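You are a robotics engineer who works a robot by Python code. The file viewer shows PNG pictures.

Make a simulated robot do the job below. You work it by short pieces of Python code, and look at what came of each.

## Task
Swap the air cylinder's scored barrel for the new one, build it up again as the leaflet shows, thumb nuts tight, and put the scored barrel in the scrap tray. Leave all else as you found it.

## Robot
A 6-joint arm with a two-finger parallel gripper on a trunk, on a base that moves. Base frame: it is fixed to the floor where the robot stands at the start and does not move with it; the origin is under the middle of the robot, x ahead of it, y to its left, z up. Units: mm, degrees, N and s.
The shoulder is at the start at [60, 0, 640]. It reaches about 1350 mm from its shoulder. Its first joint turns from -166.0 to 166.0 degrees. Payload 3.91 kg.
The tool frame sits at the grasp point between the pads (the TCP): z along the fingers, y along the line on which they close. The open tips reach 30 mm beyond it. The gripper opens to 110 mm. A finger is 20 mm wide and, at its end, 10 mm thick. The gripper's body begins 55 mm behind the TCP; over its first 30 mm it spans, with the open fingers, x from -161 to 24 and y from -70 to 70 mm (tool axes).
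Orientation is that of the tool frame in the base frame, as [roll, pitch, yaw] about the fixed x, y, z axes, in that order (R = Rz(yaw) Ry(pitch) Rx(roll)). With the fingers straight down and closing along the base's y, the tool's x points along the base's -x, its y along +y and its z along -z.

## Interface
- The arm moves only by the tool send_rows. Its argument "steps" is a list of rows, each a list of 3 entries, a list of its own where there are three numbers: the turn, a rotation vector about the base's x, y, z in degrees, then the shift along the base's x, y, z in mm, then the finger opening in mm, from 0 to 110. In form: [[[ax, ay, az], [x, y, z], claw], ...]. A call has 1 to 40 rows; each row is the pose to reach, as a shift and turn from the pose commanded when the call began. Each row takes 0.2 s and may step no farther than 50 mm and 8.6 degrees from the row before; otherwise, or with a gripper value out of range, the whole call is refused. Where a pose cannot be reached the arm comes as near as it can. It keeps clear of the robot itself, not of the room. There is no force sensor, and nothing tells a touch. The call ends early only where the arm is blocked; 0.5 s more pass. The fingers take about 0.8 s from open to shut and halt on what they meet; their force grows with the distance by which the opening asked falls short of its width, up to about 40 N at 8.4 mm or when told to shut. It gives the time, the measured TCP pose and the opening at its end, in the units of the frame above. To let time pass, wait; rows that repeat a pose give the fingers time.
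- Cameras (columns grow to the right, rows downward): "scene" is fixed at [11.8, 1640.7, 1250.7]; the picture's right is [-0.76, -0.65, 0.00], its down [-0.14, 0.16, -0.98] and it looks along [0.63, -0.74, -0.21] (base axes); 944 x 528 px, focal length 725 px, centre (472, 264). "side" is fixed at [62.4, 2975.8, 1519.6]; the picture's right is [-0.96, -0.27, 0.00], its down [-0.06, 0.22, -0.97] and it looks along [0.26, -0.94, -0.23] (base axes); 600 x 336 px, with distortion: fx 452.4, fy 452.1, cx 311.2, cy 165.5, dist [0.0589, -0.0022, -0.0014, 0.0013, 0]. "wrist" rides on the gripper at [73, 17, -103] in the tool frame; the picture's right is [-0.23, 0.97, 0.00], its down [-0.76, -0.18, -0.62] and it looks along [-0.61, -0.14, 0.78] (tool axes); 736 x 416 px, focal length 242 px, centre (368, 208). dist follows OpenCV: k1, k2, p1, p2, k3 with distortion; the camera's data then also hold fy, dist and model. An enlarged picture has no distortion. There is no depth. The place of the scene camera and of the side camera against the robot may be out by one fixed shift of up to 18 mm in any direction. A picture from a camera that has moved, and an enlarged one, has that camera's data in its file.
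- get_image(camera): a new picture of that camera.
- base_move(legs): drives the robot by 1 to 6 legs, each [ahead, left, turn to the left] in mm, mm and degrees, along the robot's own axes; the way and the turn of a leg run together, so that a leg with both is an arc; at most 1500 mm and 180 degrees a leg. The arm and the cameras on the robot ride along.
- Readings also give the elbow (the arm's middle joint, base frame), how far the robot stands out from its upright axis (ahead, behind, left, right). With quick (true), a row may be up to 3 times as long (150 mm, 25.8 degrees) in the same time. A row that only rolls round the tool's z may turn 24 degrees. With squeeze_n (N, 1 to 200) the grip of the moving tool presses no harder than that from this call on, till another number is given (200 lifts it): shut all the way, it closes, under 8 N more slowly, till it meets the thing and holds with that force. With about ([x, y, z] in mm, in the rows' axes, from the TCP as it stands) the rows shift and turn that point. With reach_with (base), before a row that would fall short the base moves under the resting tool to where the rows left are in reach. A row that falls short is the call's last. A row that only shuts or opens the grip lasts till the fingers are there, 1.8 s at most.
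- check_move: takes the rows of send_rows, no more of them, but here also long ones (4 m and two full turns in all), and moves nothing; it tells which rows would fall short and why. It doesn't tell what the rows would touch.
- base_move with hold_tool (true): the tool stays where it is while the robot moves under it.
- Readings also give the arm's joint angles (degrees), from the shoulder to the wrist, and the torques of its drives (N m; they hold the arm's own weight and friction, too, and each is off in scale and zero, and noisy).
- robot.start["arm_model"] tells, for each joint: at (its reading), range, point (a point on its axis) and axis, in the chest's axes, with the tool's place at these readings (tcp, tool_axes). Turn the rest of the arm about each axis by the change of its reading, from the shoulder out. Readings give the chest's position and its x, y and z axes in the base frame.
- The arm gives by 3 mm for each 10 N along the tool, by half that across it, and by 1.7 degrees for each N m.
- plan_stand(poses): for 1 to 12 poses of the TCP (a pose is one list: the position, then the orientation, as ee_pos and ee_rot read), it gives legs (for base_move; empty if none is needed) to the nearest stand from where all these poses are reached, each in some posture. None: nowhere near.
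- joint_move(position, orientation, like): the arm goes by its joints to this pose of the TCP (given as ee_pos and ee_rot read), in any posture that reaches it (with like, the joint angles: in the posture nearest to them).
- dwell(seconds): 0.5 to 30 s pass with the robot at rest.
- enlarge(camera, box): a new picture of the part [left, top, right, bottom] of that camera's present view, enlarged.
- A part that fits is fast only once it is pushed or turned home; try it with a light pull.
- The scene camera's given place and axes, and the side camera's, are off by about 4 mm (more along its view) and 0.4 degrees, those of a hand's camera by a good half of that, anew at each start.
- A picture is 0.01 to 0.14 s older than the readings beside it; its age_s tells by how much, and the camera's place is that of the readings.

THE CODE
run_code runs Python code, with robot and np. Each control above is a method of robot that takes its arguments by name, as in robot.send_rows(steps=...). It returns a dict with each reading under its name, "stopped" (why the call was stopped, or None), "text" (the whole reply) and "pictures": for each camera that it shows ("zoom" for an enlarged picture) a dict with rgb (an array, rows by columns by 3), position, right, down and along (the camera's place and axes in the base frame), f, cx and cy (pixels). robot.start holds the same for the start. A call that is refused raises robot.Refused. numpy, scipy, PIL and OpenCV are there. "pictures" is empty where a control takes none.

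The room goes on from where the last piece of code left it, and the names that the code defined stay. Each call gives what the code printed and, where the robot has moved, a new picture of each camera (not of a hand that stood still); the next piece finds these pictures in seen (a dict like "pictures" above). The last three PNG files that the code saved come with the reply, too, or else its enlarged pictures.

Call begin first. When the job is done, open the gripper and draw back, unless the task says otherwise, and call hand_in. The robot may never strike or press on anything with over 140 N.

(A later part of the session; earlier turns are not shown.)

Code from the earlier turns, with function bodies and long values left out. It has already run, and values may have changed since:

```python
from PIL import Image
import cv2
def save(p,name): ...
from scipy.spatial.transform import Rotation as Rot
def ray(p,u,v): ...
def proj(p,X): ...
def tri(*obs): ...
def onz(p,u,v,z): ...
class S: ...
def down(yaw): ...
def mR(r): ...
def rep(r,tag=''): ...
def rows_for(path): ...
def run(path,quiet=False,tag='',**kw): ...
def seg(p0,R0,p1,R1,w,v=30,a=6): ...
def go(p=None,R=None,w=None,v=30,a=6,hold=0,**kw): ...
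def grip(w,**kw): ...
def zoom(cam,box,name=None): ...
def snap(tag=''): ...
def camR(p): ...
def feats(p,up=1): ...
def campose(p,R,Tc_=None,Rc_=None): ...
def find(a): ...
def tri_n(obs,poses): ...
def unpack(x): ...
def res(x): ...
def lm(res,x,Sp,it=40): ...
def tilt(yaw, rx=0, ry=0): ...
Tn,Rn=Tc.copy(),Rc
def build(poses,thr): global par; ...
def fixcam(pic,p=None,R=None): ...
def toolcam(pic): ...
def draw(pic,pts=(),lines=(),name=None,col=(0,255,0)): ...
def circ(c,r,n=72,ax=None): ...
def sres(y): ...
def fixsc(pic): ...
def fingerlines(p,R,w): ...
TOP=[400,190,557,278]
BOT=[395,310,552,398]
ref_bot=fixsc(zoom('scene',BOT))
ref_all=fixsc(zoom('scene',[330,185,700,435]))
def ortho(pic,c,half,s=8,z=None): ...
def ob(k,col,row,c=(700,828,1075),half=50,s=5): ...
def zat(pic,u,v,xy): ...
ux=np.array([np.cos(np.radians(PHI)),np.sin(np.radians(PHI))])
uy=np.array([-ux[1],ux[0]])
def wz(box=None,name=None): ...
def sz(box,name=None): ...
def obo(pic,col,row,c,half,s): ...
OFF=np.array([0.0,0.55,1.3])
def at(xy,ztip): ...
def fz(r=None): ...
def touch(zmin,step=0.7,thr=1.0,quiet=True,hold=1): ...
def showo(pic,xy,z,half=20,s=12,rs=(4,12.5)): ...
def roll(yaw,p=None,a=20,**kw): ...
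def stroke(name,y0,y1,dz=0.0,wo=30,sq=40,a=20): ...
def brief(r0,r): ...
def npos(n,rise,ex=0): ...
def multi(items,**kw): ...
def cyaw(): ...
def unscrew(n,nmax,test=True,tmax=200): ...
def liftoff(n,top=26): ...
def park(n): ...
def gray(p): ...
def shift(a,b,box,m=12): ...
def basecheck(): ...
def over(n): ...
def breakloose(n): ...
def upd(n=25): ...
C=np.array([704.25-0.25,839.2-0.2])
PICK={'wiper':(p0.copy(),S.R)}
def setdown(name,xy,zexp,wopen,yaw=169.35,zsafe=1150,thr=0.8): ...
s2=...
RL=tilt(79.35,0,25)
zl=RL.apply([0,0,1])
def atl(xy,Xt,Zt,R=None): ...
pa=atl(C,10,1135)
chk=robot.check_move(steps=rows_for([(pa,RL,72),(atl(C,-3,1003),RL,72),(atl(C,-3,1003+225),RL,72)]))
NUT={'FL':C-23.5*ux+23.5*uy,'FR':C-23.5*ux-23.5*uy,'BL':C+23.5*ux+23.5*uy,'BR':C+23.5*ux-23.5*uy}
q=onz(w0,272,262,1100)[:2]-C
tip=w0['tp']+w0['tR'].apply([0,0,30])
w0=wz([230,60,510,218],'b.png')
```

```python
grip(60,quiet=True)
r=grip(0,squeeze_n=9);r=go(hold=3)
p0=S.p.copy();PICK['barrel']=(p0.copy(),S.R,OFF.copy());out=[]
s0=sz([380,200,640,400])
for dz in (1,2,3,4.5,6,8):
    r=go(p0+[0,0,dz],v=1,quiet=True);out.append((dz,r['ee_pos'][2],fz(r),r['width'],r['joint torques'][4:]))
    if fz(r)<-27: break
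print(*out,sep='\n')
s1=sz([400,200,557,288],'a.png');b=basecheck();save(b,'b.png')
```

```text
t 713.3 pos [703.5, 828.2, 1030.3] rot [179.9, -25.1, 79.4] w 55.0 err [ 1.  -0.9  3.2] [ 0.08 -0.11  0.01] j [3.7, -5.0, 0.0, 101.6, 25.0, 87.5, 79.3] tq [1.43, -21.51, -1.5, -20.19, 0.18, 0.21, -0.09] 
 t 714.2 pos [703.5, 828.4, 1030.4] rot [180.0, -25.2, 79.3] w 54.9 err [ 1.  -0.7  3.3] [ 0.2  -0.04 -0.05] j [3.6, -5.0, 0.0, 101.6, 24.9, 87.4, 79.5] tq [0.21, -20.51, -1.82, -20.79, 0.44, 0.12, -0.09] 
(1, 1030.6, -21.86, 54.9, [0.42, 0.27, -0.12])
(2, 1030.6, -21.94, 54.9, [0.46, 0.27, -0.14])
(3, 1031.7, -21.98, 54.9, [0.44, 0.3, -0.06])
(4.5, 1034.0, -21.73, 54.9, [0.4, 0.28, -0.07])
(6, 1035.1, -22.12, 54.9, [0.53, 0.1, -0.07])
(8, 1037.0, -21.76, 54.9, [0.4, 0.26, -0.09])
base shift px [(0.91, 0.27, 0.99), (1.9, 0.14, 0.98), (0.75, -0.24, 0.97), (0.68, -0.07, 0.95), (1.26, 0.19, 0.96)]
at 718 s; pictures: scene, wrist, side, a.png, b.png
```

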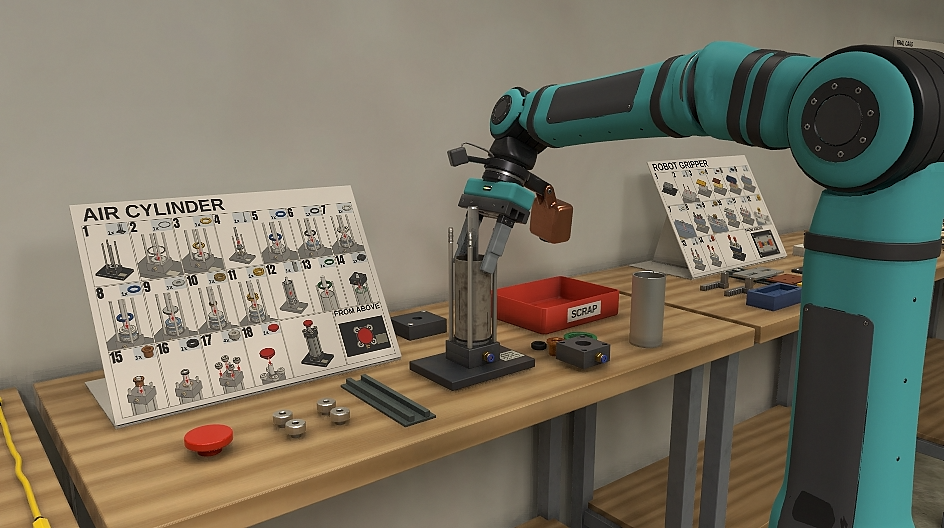

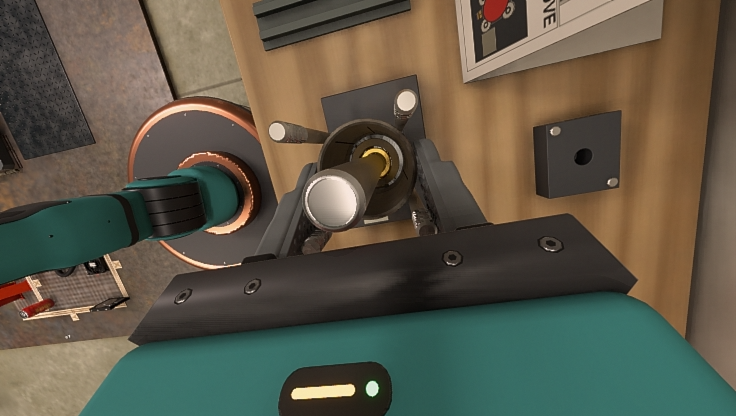

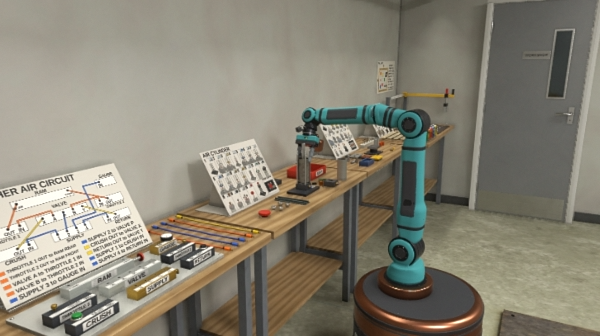

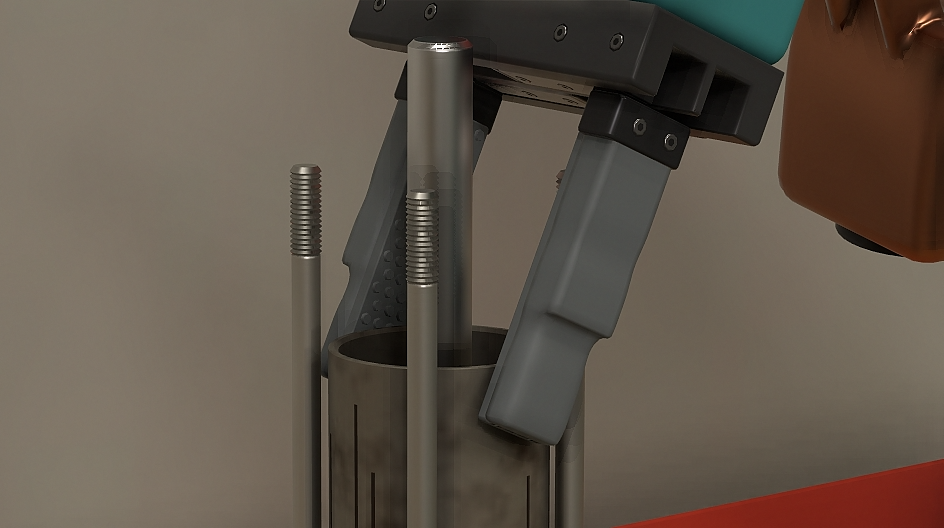

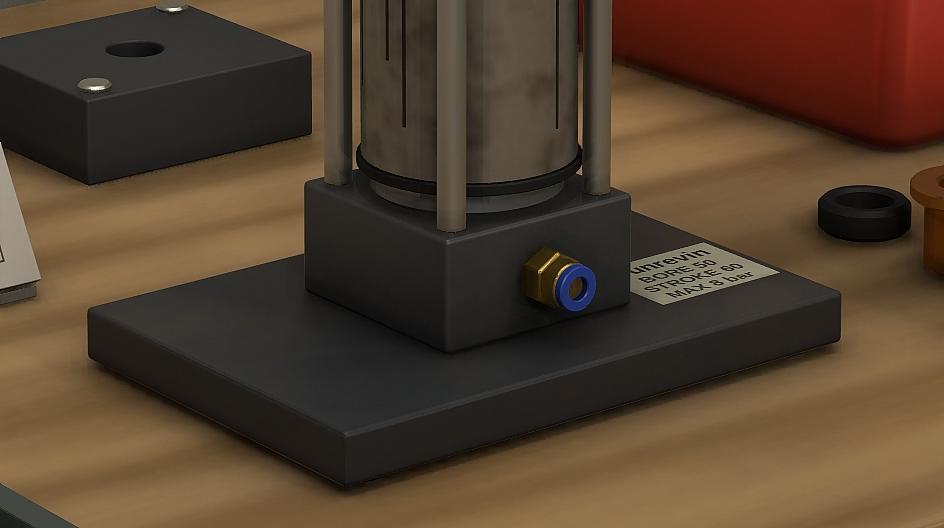

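```python
def crop(p,box,k=3): 
    l,t,r_,b_=box;return cv2.resize(np.asarray(p['rgb']).astype(np.uint8)[t:b_,l:r_],None,fx=k,fy=k,interpolation=cv2.INTER_CUBIC)
def gam(im,g=0.6): return (255*(im/255.)**g).astype(np.uint8)
robot.dwell(seconds=3)
b2=sz(BOT)
Image.fromarray(gam(np.vstack([crop(ref_bot,[300,120,640,260],4),crop(b2,[300,120,640,260],4)]))).save('a.png')
l1=zoom('scene',[130,215,230,280],'b.png')
```

```text
at 721 s; pictures: scene, wrist, side, a.png, b.png
```

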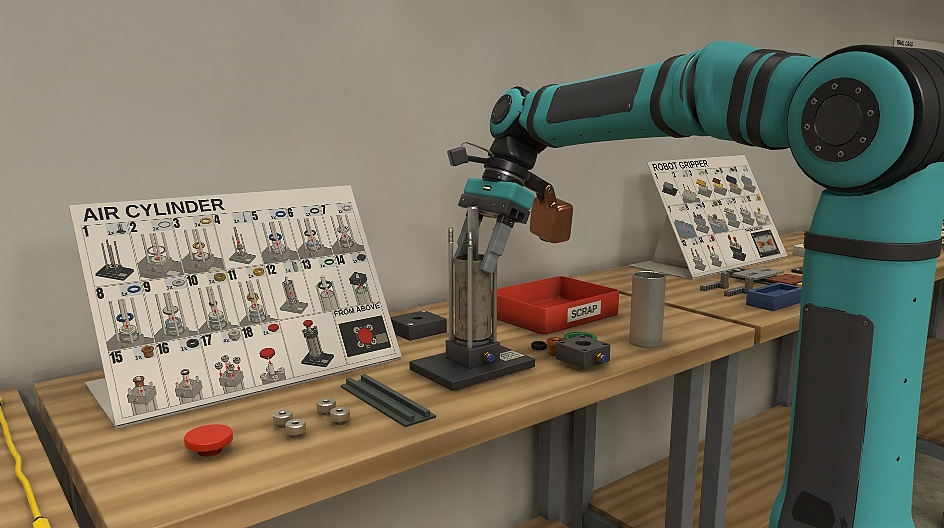

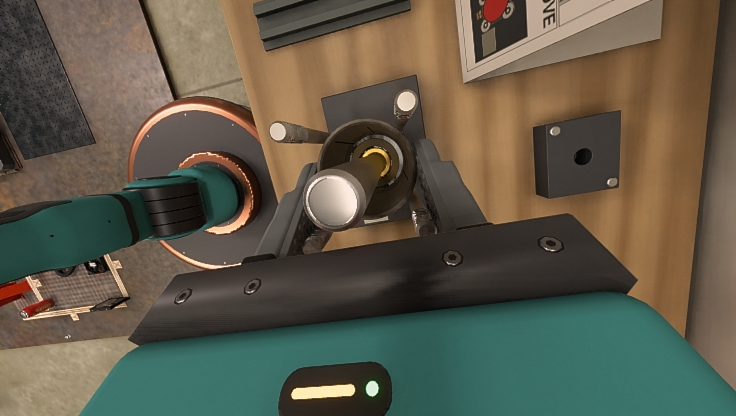

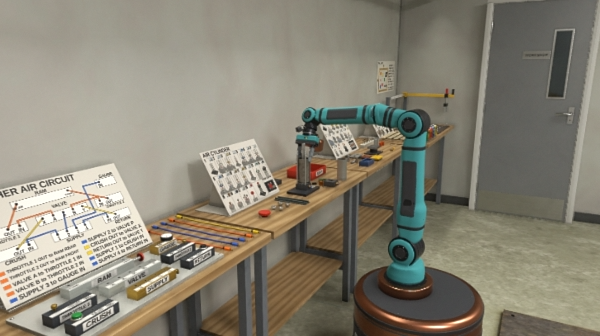

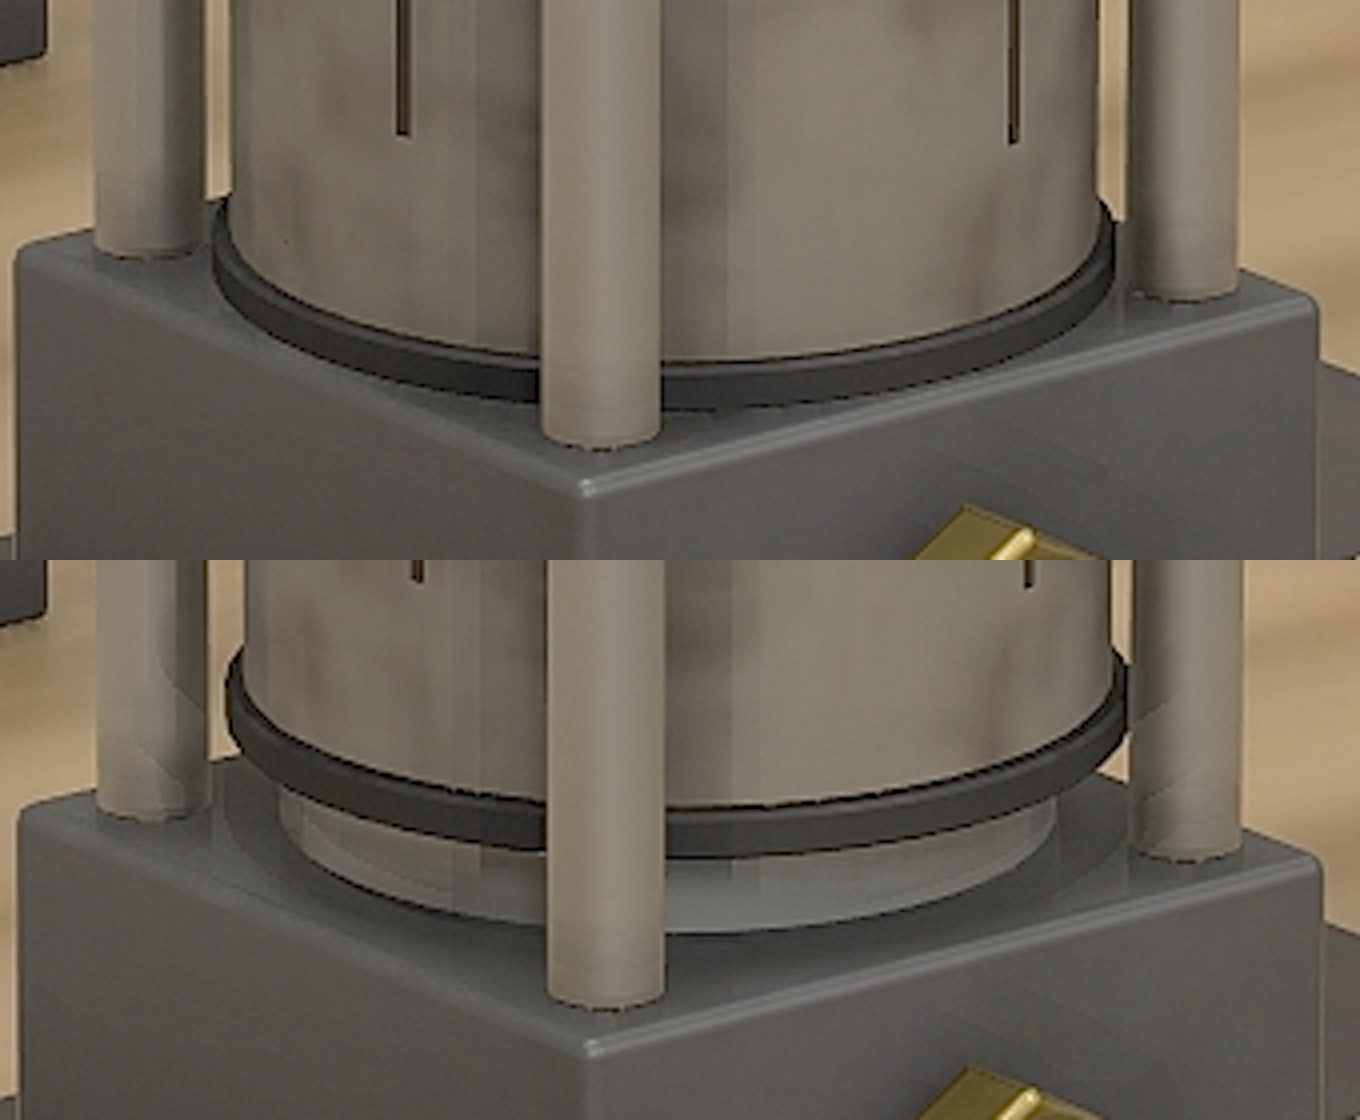

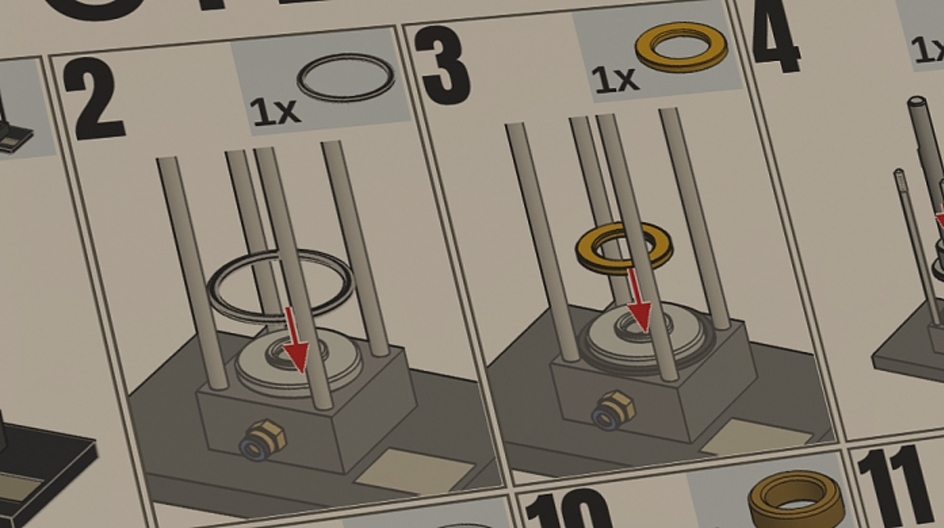

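```python
LOW=[395,285,552,373]
out=[];ims=[]
for dz in (12,18,24,30,36,42):
    r=go(p0+[0,0,dz],v=1.5,quiet=True);out.append((dz,r['ee_pos'][2],fz(r),r['width'],r['joint torques'][4:]))
    if dz in (18,30,42): ims.append(gam(crop(sz(LOW),[300,60,640,420],1.5)))
    if fz(r)<-27: break
print(*out,sep='\n')
Image.fromarray(np.hstack(ims)).save('a.png');s1=sz([400,180,557,268],'b.png')
```

```text
(12, 1040.3, -21.71, 54.9, [0.49, 0.28, -0.06])
(18, 1047.7, -21.35, 54.9, [0.51, 0.17, -0.16])
(24, 1053.9, -21.71, 54.9, [0.45, 0.14, -0.07])
(30, 1059.3, -21.8, 54.9, [0.5, 0.3, -0.1])
(36, 1065.6, -21.75, 54.9, [0.43, 0.39, -0.12])
(42, 1070.1, -21.75, 54.9, [0.4, 0.22, -0.11])
at 728 s; pictures: scene, wrist, side, a.png, b.png
```

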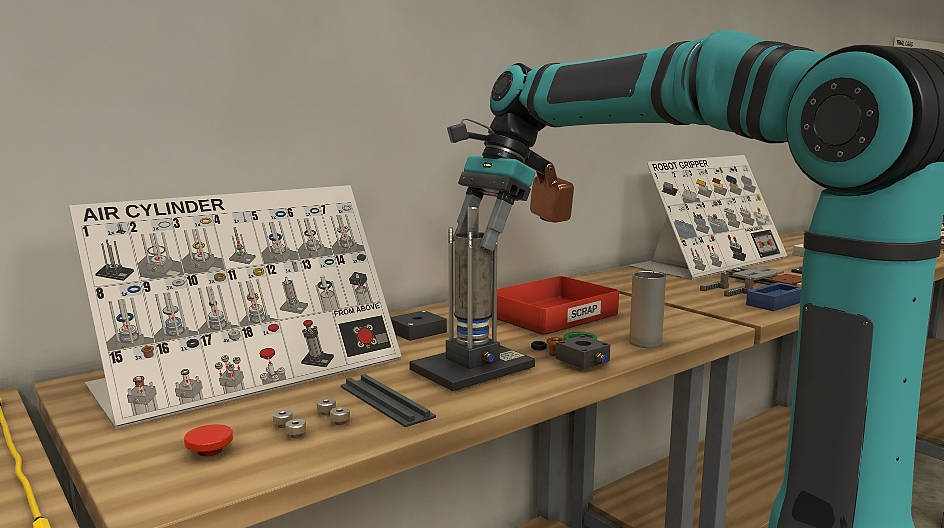

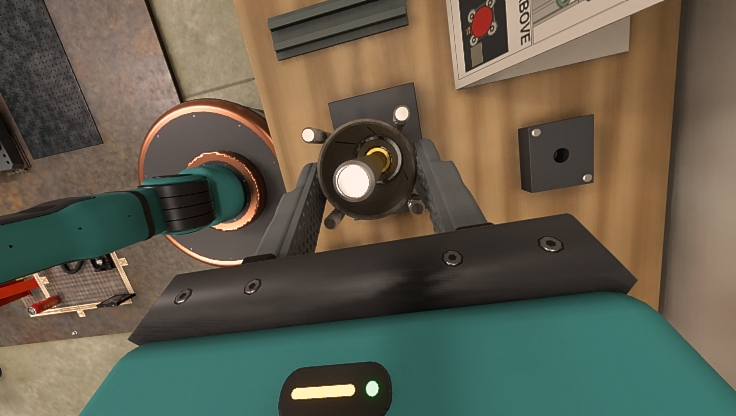

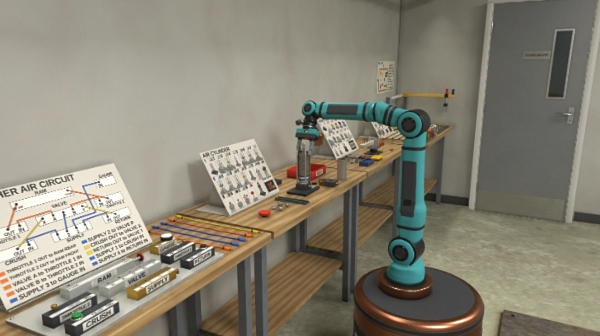

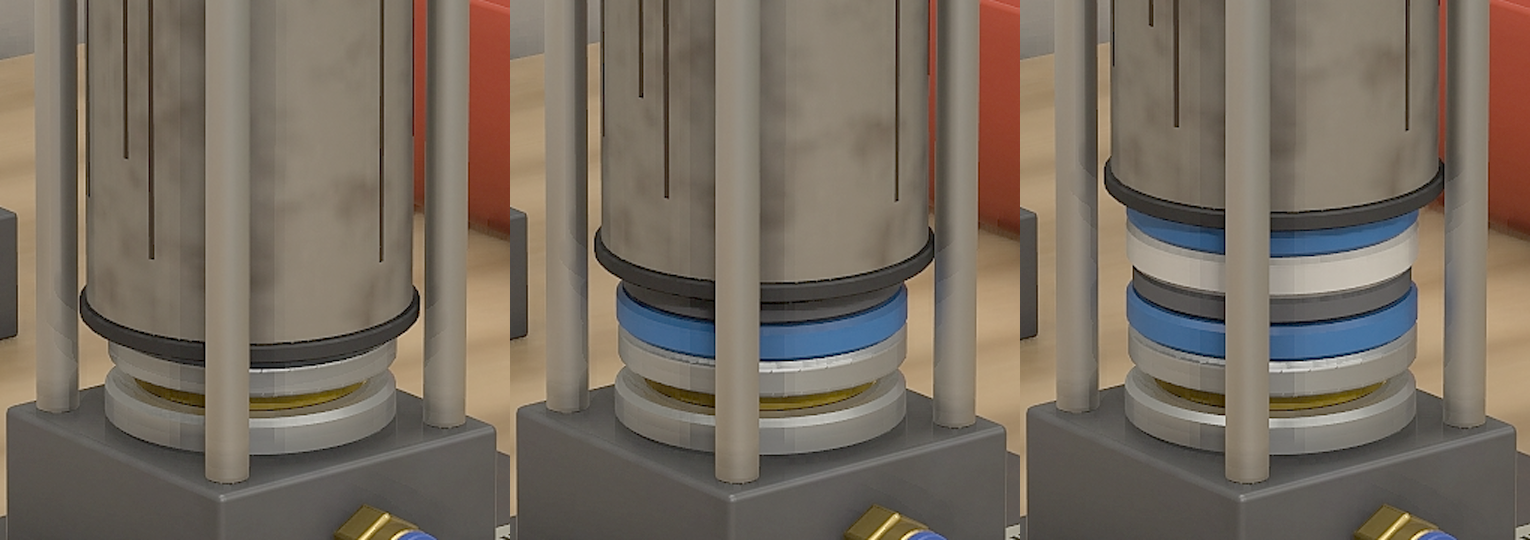

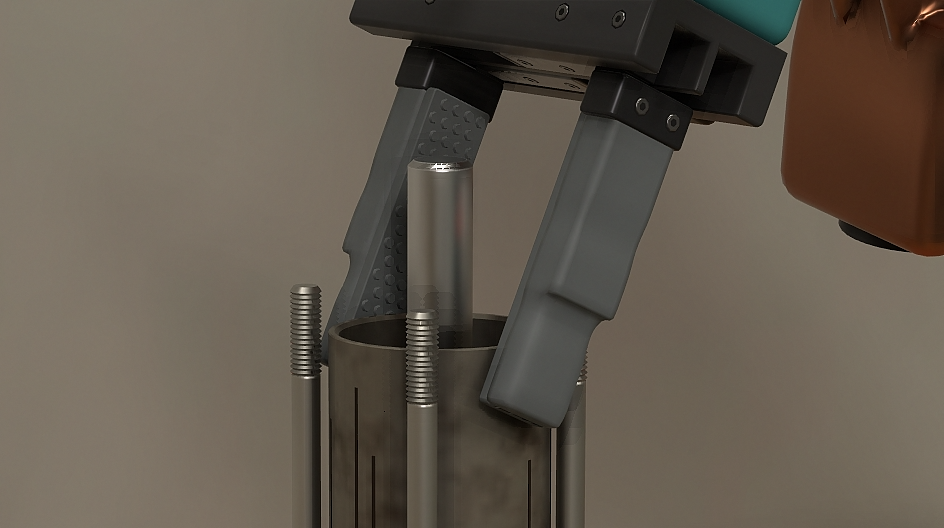

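```python
go(p0+[0,0,48],v=1.5,quiet=True)
grip(0,squeeze_n=40)
go(p0+[0,0,57],v=1.5)
ims=[gam(crop(sz(LOW),[300,0,640,420],1.2))]
def swing(deg,dz,axis=np.r_[uy,0],zg=1010):
    "turn about the grip point so that the barrel's lower end moves; +deg about +uy moves it towards the robot"
    Q=Rot.from_rotvec(np.radians(deg)*axis);G=np.r_[C,zg+dz]+OFF
    return G+Q.apply(p0+[0,0,dz]-G),Q*RL
print(swing(1,0)[1].apply([0,0,1])-zl)
out=[]
for deg,dz in ((0.6,57),(1.2,57),(1.8,57),(1.8,61),(1.8,66)):
    p,R_=swing(deg,dz);r=go(p,R_,v=1.5,a=0.3,quiet=True);out.append((deg,dz,r['ee_pos'],fz(r),r['width'],r['joint torques'][4:]))
    if dz>57 or deg==1.8: ims.append(gam(crop(sz(LOW),[300,0,640,420],1.2)))
print(*out,sep='\n')
Image.fromarray(np.hstack(ims)).save('a.png')
```

```text
t 729.7 pos [700.6, 828.6, 1076.3] rot [-179.9, -25.2, 79.3] w 54.2 err [-1.9 -0.5  1.2] [ 0.21  0.05 -0.01] j [3.6, -5.0, 0.0, 96.7, 24.9, 92.0, 81.5] tq [0.93, -22.13, -1.65, -21.26, 0.43, 0.19, -0.11] 
 t 731.4 pos [701.9, 828.7, 1086.0] rot [180.0, -25.1, 79.3] w 54.2 err [-0.6 -0.4  1.9] [ 0.1  -0.02 -0.05] j [3.6, -5.0, 0.0, 95.6, 24.9, 92.9, 82.0] tq [1.05, -22.26, -1.64, -21.64, 0.56, 0.3, -0.1] 
[-0.01554479  0.00292317  0.00013804]
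(0.6, 57, [702.9, 828.6, 1087.6], -20.56, 54.2, [0.57, 0.4, -0.05])
(1.2, 57, [703.1, 828.6, 1087.7], -21.5, 54.2, [0.31, 0.86, -0.02])
(1.8, 57, [704.3, 828.1, 1086.9], -20.88, 54.2, [0.42, 1.25, 0.06])
(1.8, 61, [703.3, 829.7, 1090.9], -21.73, 54.2, [0.51, 0.71, -0.01])
(1.8, 66, [702.2, 829.0, 1094.9], -21.3, 54.2, [0.39, 0.67, -0.01])
at 735 s; pictures: scene, wrist, side, a.png
```

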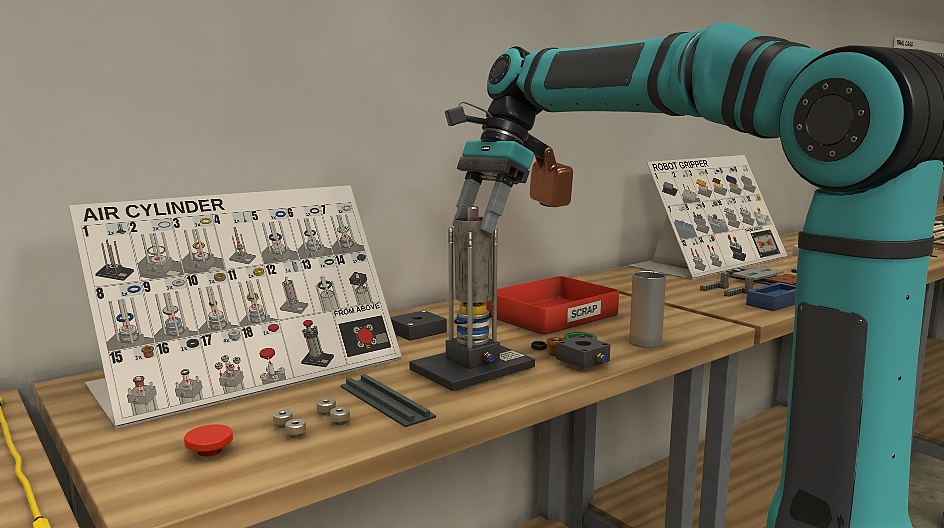

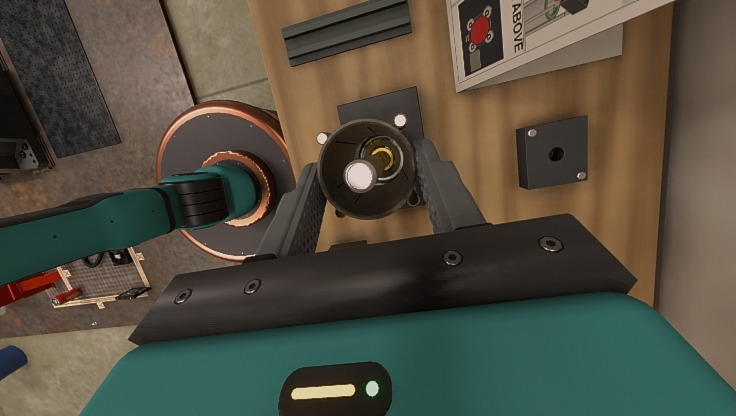

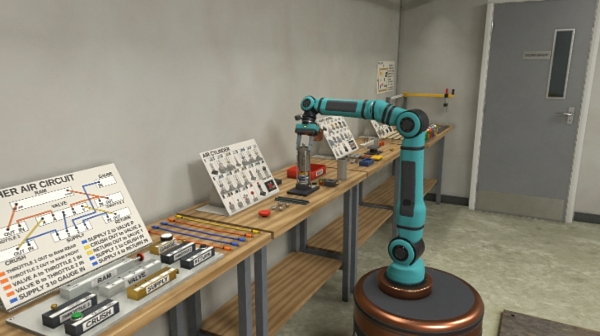

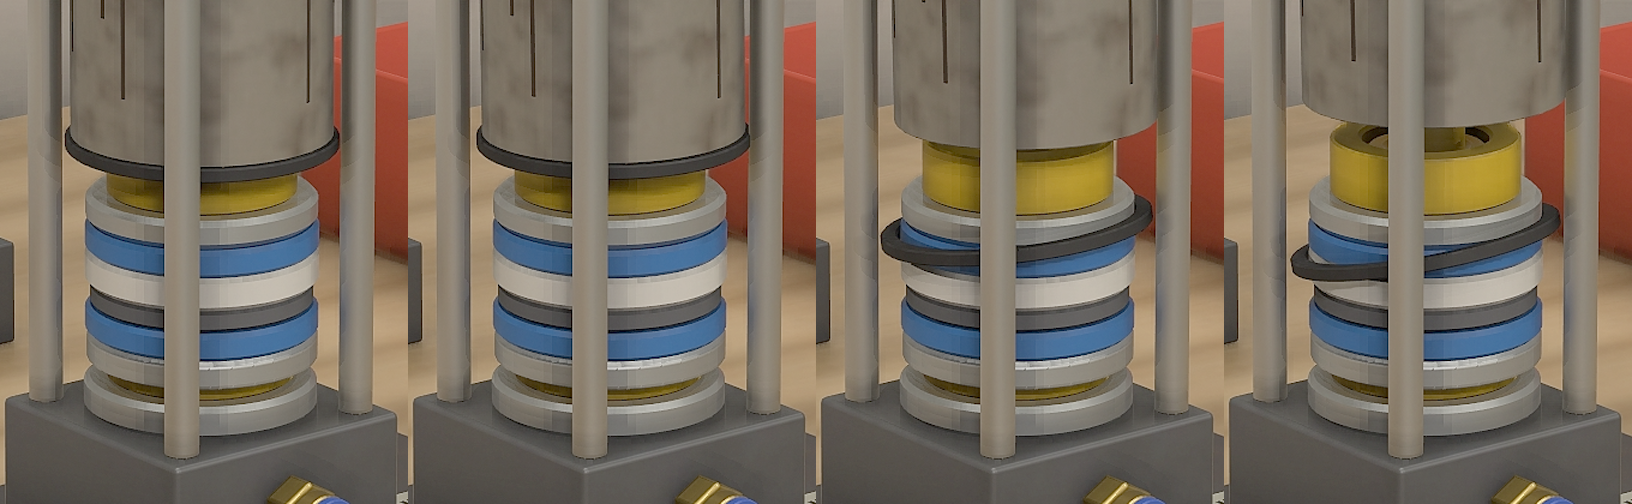

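```python
p,R_=swing(0,66);go(p,R_,v=1.5,a=0.4)
ims=[gam(crop(sz(LOW),[300,0,640,420],1.2))]
out=[]
for dz in (80,110,140,170,195,220):
    r=go(p0+[0,0,dz],v=5,quiet=True);out.append((dz,r['ee_pos'],fz(r),r['width'],r['joint torques'][4:]))
    if fz(r)<-25: break
    if dz==170: barref=(sz([400,150,557,238]),sz(TOP),wz([230,60,510,218]))
print(*out,sep='\n')
ims.append(gam(crop(sz(LOW),[300,0,640,420],1.2)))
Image.fromarray(np.hstack(ims)).save('a.png');s1=sz([380,90,640,236],'b.png')
```

```text
t 736.7 pos [702.8, 828.9, 1095.8] rot [-180.0, -25.1, 79.2] w 54.2 err [ 0.3 -0.2  2.7] [ 0.1  -0.02 -0.15] j [3.6, -4.8, 0.0, 94.6, 24.9, 93.8, 82.4] tq [1.04, -22.15, -1.7, -21.25, 0.54, 0.27, -0.09] 
(80, [701.5, 828.7, 1109.3], -21.44, 54.2, [0.42, 0.24, -0.07])
(110, [701.5, 828.9, 1139.5], -21.36, 54.2, [0.54, 0.21, -0.15])
(140, [701.9, 829.1, 1169.6], -21.07, 54.2, [0.51, 0.18, -0.08])
(170, [701.2, 829.3, 1198.8], -20.77, 54.2, [0.51, 0.23, -0.08])
(195, [703.0, 828.6, 1223.9], -20.36, 54.2, [0.53, 0.19, -0.13])
(220, [703.4, 829.3, 1249.1], -19.89, 54.2, [0.51, 0.18, -0.08])
at 746 s; pictures: scene, wrist, side, a.png, b.png
```

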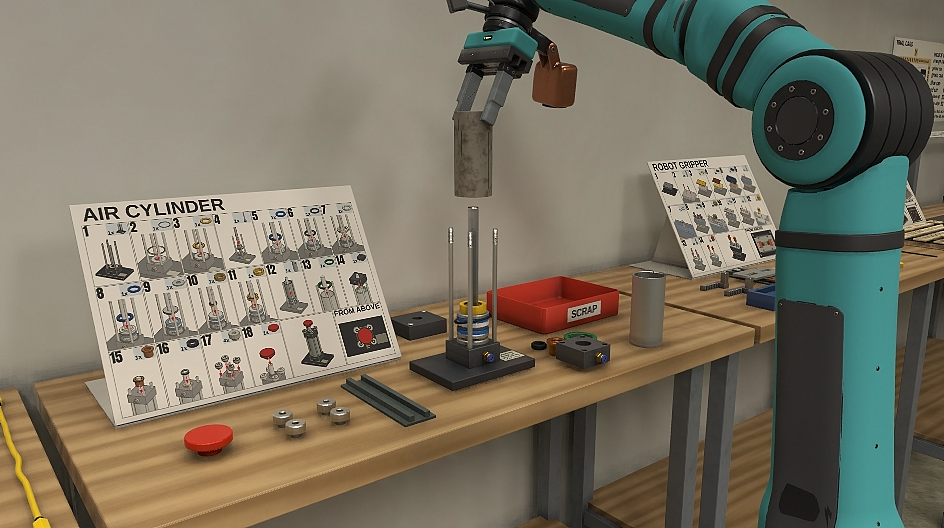

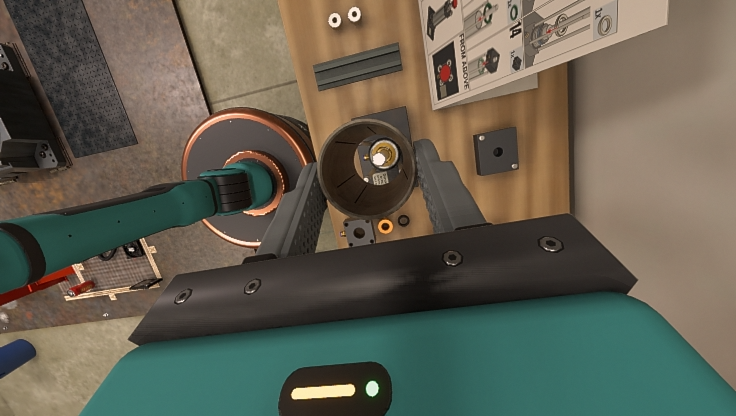

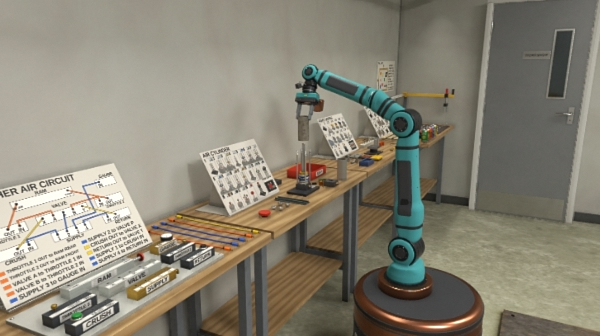

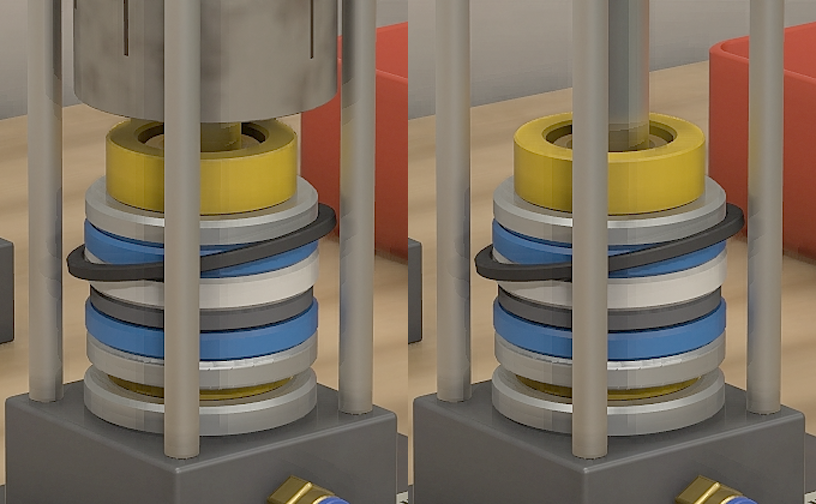

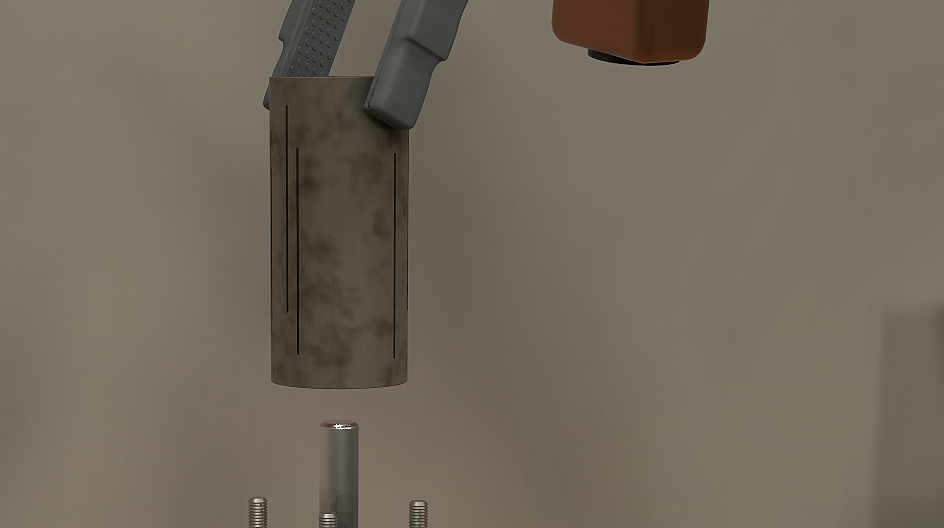

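```python
print('old barrel top/bottom',zat(s1,270,77,C),zat(s1,271,381,C),zat(s1,408,381,C))
cb=onz(ref_all,534,314,849);zr=zat(ref_all,532,263,cb)[0];print(cb,zr)
cs=[onz(ref_all,u,v,zr) for u,v in ((532,264),(693,223),(569,192))];print(cs)
TR=((cs[0]+cs[2])/2)[:2];print(TR)
dropB=S.p[2]-zat(s1,271,381,C)[0];print(dropB)
offB=S.p[:2]-C
go([*(TR+offB),S.p[2]],v=25,quiet=True)
go([*(TR+offB),849+dropB+65],v=30,hold=1)
s0=sz([470,180,720,340],'a.png')
```

```text
old barrel top/bottom (np.float64(1239.0), -27.0) (np.float64(1118.2), -27.1) (np.float64(1118.3), 28.5)
[723.1 620.5 849. ] 893.7
[array([723.5, 624.6, 893.7]), array([691.4, 412.8, 893.7]), array([849. , 383.1, 893.7])]
[786.25 503.85]
128.93923361109933
 t 750.4 pos [741.6, 661.9, 1043.7] rot [179.7, -25.0, 79.4] w 54.2 err [-43.2 167.9   0.8] [-0.05 -0.27 -0.08] j [16.3, 5.3, 0.0, 88.9, 23.3, 94.5, 68.9] tq [0.38, -32.63, -1.55, -21.2, 0.36, 0.23, -0.06]
at 750 s; pictures: scene, wrist, side, a.png
```

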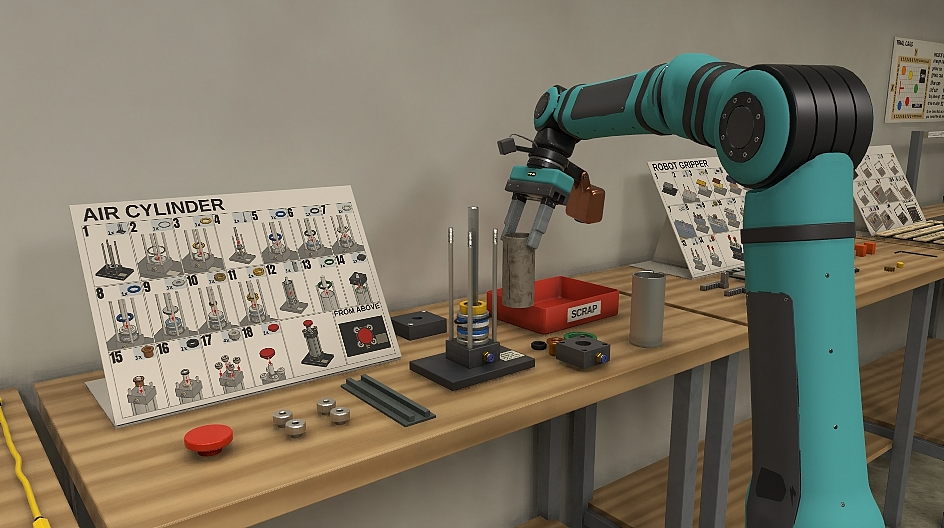

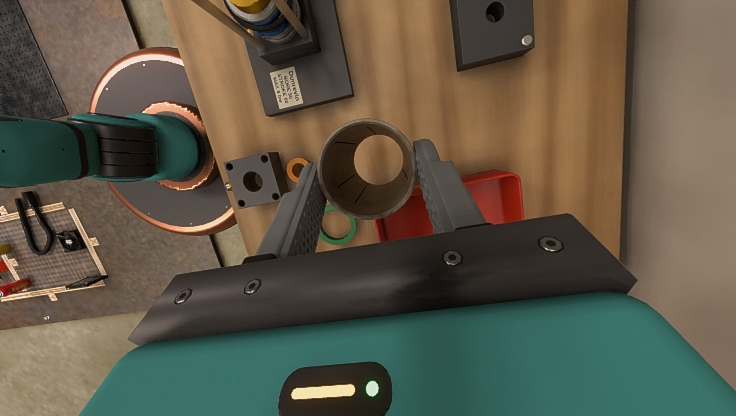

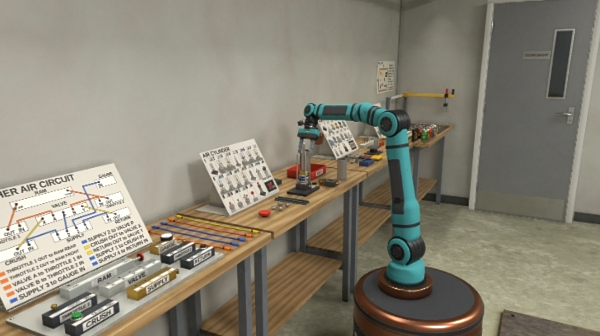

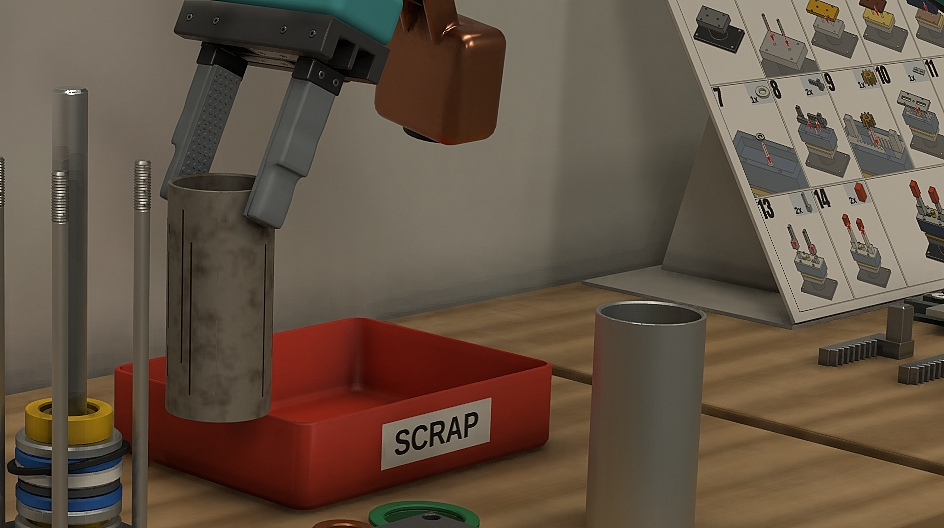

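```python
print(S.log[-2][2]['text'])
def run(path,quiet=False,tag='',tol=9,**kw):
    r=None
    for i in range(0,len(path),40):
        part=path[i:i+40]
        r=robot.send_rows(steps=rows_for(part),**kw)
        S.p=np.array(part[-1][0],float);S.R=part[-1][1];S.w=part[-1][2];S.last=r
        S.log.append((S.p.copy(),S.R,{k:v for k,v in r.items() if k!='pictures'}))
        e=np.linalg.norm(np.array(r['ee_pos'])+OFF-S.p);er=np.degrees((mR(r)*S.R.inv()).magnitude())
        if r['stopped'] or e>tol or er>3 or 'short' in r['text']:
            rep(r,tag); print(r['text']); raise RuntimeError('stopped or short')
    if not quiet: rep(r,tag)
    return r
def resync(R=None):
    "take the pose from several readings"
    S.p=np.array(S.last['ee_pos'],float);S.R=mR(S.last) if R is None else R;OFF[:]=0
    es=[];er=[];p=S.p.copy()
    for d in ([2,0,0],[0,0,2],[0,2,0],[-2,0,0],[0,0,4],[0,-2,0],[0,0,2],[0,0,0]):
        r=go(p+d,quiet=True);es.append(np.array(r['ee_pos'])-S.p);er.append((mR(r)*S.R.inv()).as_rotvec())
    S.p=S.p+np.mean(es,0);S.R=Rot.from_rotvec(np.mean(er,0))*S.R;print(np.mean(es,0).round(2),np.degrees(np.mean(er,0)).round(2))
    S.log.clear()
resync(RL);rep(S.last)
```

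```text
time: 748.5
ee_pos: [742.7, 660.7, 1247.9]
ee_rot: [179.7, -25.0, 79.4]
width: 54.2
joint angles: [16.3, 9.8, 0.0, 61.3, 25.9, 115.5, 78.7]
joint torques: [0.47, -34.77, -1.53, -19.85, 0.34, 0.24, -0.07]
elbow: [292.4, 843.4, 1217.0]
out of reach, approached as far as the arm can: row 8 (row 8: joint 5 at its end (1 is at the shoulder); short by 25.0 mm and 1.0 degrees)
joints allow a turn about the tool's z of: [50.0, -210.0]
robot x, y, heading: [114.2, 935.4, -15.7]
stands out: [745.0, 305.0, 305.0, 305.0]
chest position: [172.2, 921.4, 639.0]
chest axes: [[0.9633, -0.2684, -0.0037], [0.2684, 0.9633, 0.0007], [0.0033, -0.0017, 1.0]]
[1.37 0.18 0.1 ] [-0.12 -0.29 -0.15]
 t 754.9 pos [743.0, 662.1, 1044.6] rot [179.6, -24.9, 79.3] w 54.2 err [0.  0.  0.8] [-0.05 -0.05 -0.06] j [16.3, 5.4, 0.0, 88.7, 23.3, 94.6, 68.9] tq [1.01, -32.84, -1.49, -21.25, 0.48, 0.23, -0.15]
at 755 s; pictures: scene, wrist, side
```

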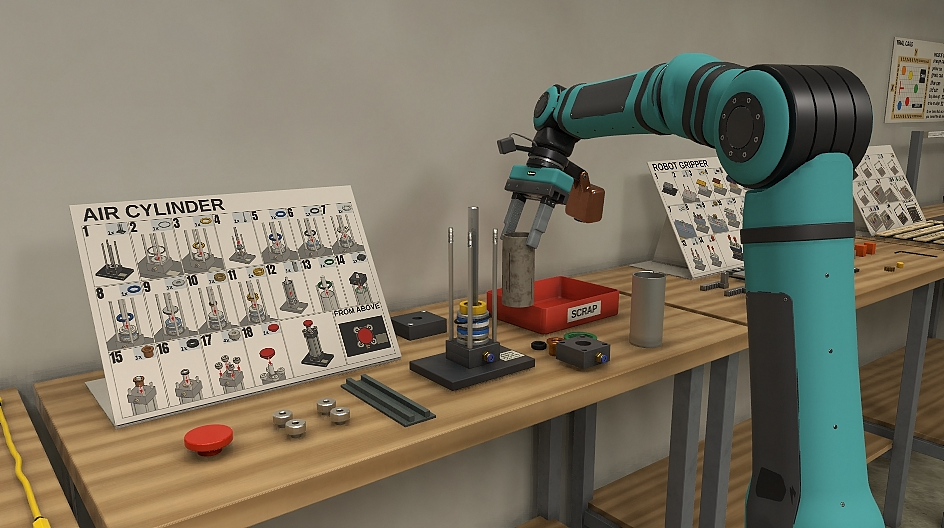

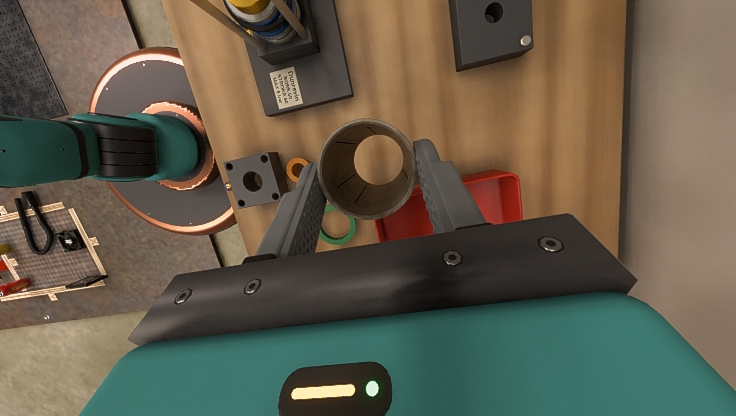

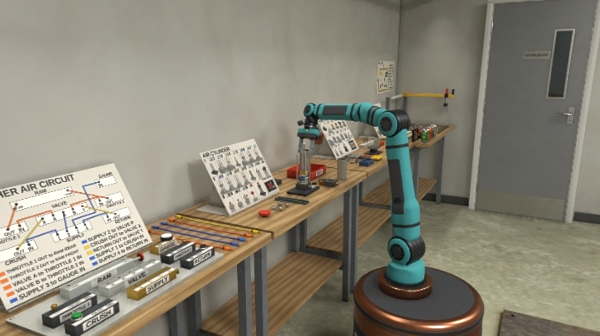

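```python
print('next leaflet corner',onz(ref_all,845,195,849))
tgt=np.array([788,525])+offB
go([S.p[0],S.p[1],1050],RL,quiet=True)
go([*tgt,1050],RL,v=25,hold=1)
s0=sz([470,180,720,340],'b.png')
go([*tgt,990],v=10,quiet=True)
ok=touch(976,thr=1.5)
s0=sz([470,200,720,340],'a.png')
```

```text
next leaflet corner [712.5  30.9 849. ]
 t 757.5 pos [785.5, 514.5, 1048.9] rot [179.6, -24.9, 79.3] w 54.2 err [-1.  -0.6 -1.1] [-0.17 -0.34 -0.22] j [23.9, 17.6, 0.0, 72.1, 22.3, 101.4, 63.5] tq [0.4, -44.69, -1.52, -21.01, 0.35, 0.29, -0.11] 
touch [(np.float64(989.3), 988.6, -21.21), (np.float64(988.6), 988.6, -21.56), (np.float64(987.9), 987.1, -21.32), (np.float64(987.2), 986.3, -21.19), (np.float64(986.5), 986.1, -21.27), (np.float64(985.8), 985.8, -21.55), (np.float64(985.1), 985.4, -20.84), (np.float64(984.4), 985.3, -20.4), (np.float64(983.7), 985.2, -19.25)]
at 764 s; pictures: scene, wrist, side, b.png, a.png
```

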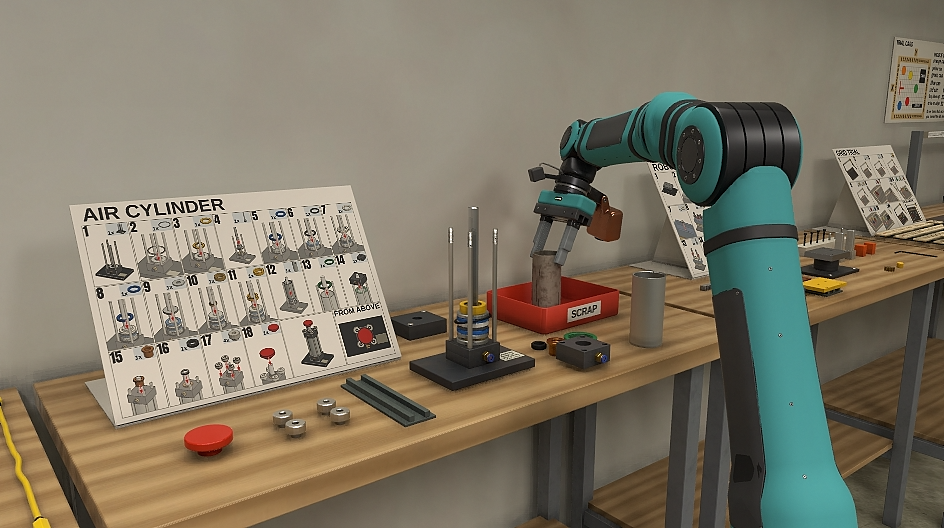

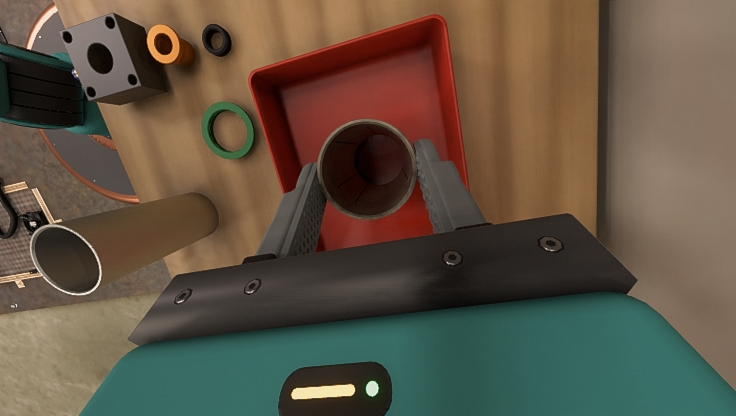

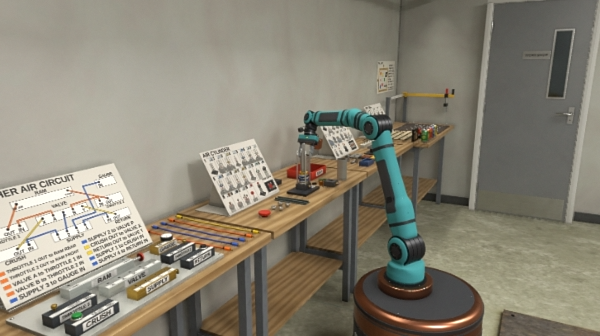

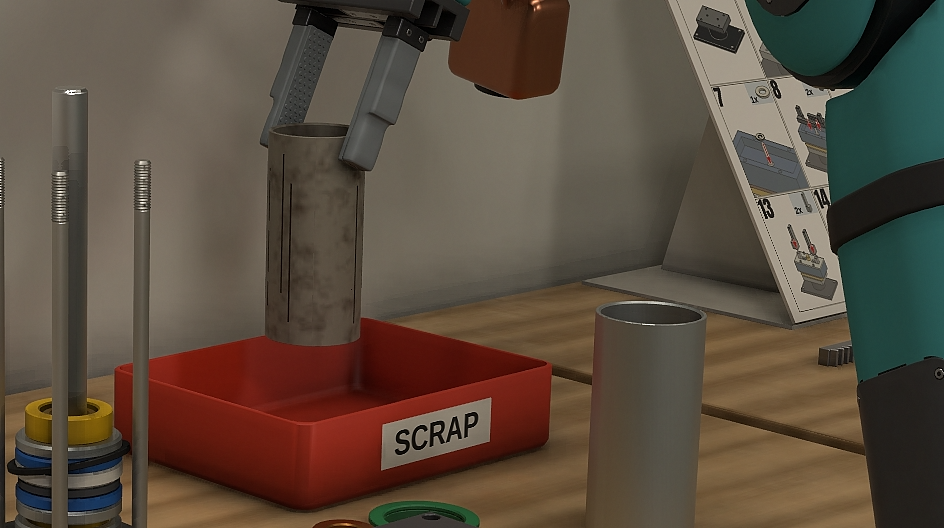

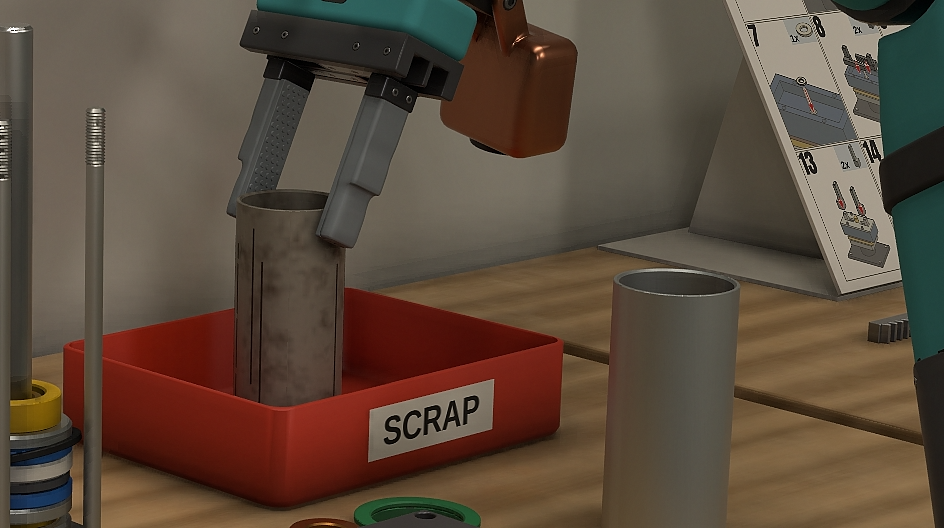

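```python
go(S.p+[0,0,0.8],quiet=True)
held_old=wz([270,100,470,230])
grip(74,quiet=True)
go(S.p+[0,0,30],v=8,quiet=True);go(S.p+[0,0,50],v=25,quiet=True)
NBc=np.array([565.,547.])
go(atl(NBc,-2,1030),RL,v=30,quiet=True)
go(atl(NBc,-2,980),v=10,hold=1)
def wz(box=None,name=None):
    pic=robot.get_image(camera='wrist')['pictures']['wrist'] if box is None else zoom('wrist',box)
    r=S.last;R2=Rot.from_matrix(camR(pic))*Rn.inv();p2=pic['position']-R2.apply(Tn)
    p=(p2+np.array(r['ee_pos']))/2; p[2]=0.5*p[2]+0.5*(S.p[2]-OFF[2]) if abs(p[2]-S.p[2]+OFF[2])<1.3 else p[2]
    q=fixcam(pic,p,Rot.concatenate([R2,mR(r)]).mean())
    if name: save(q,name)
    return q
w0=wz([270,90,470,220],'b.png');nb=sz([570,250,727,350],'c.png')
Image.fromarray(showo(w0,NBc,968.5,half=35,s=12,rs=(25,27.6))).save('a.png');print(w0['tp'])
```

```text
t 771.1 pos [562.3, 536.4, 1006.5] rot [179.8, -25.1, 79.3] w 74.4 err [-0.7 -0.1  0. ] [ 0.06 -0.2  -0.13] j [35.9, 0.5, 0.0, 98.3, 19.1, 97.5, 49.0] tq [0.95, -27.1, -1.75, -20.49, 0.15, 0.33, -0.14] 
[ 562.67221355  537.00803842 1006.26307274]
at 771 s; pictures: scene, wrist, side, b.png, c.png, a.png
```

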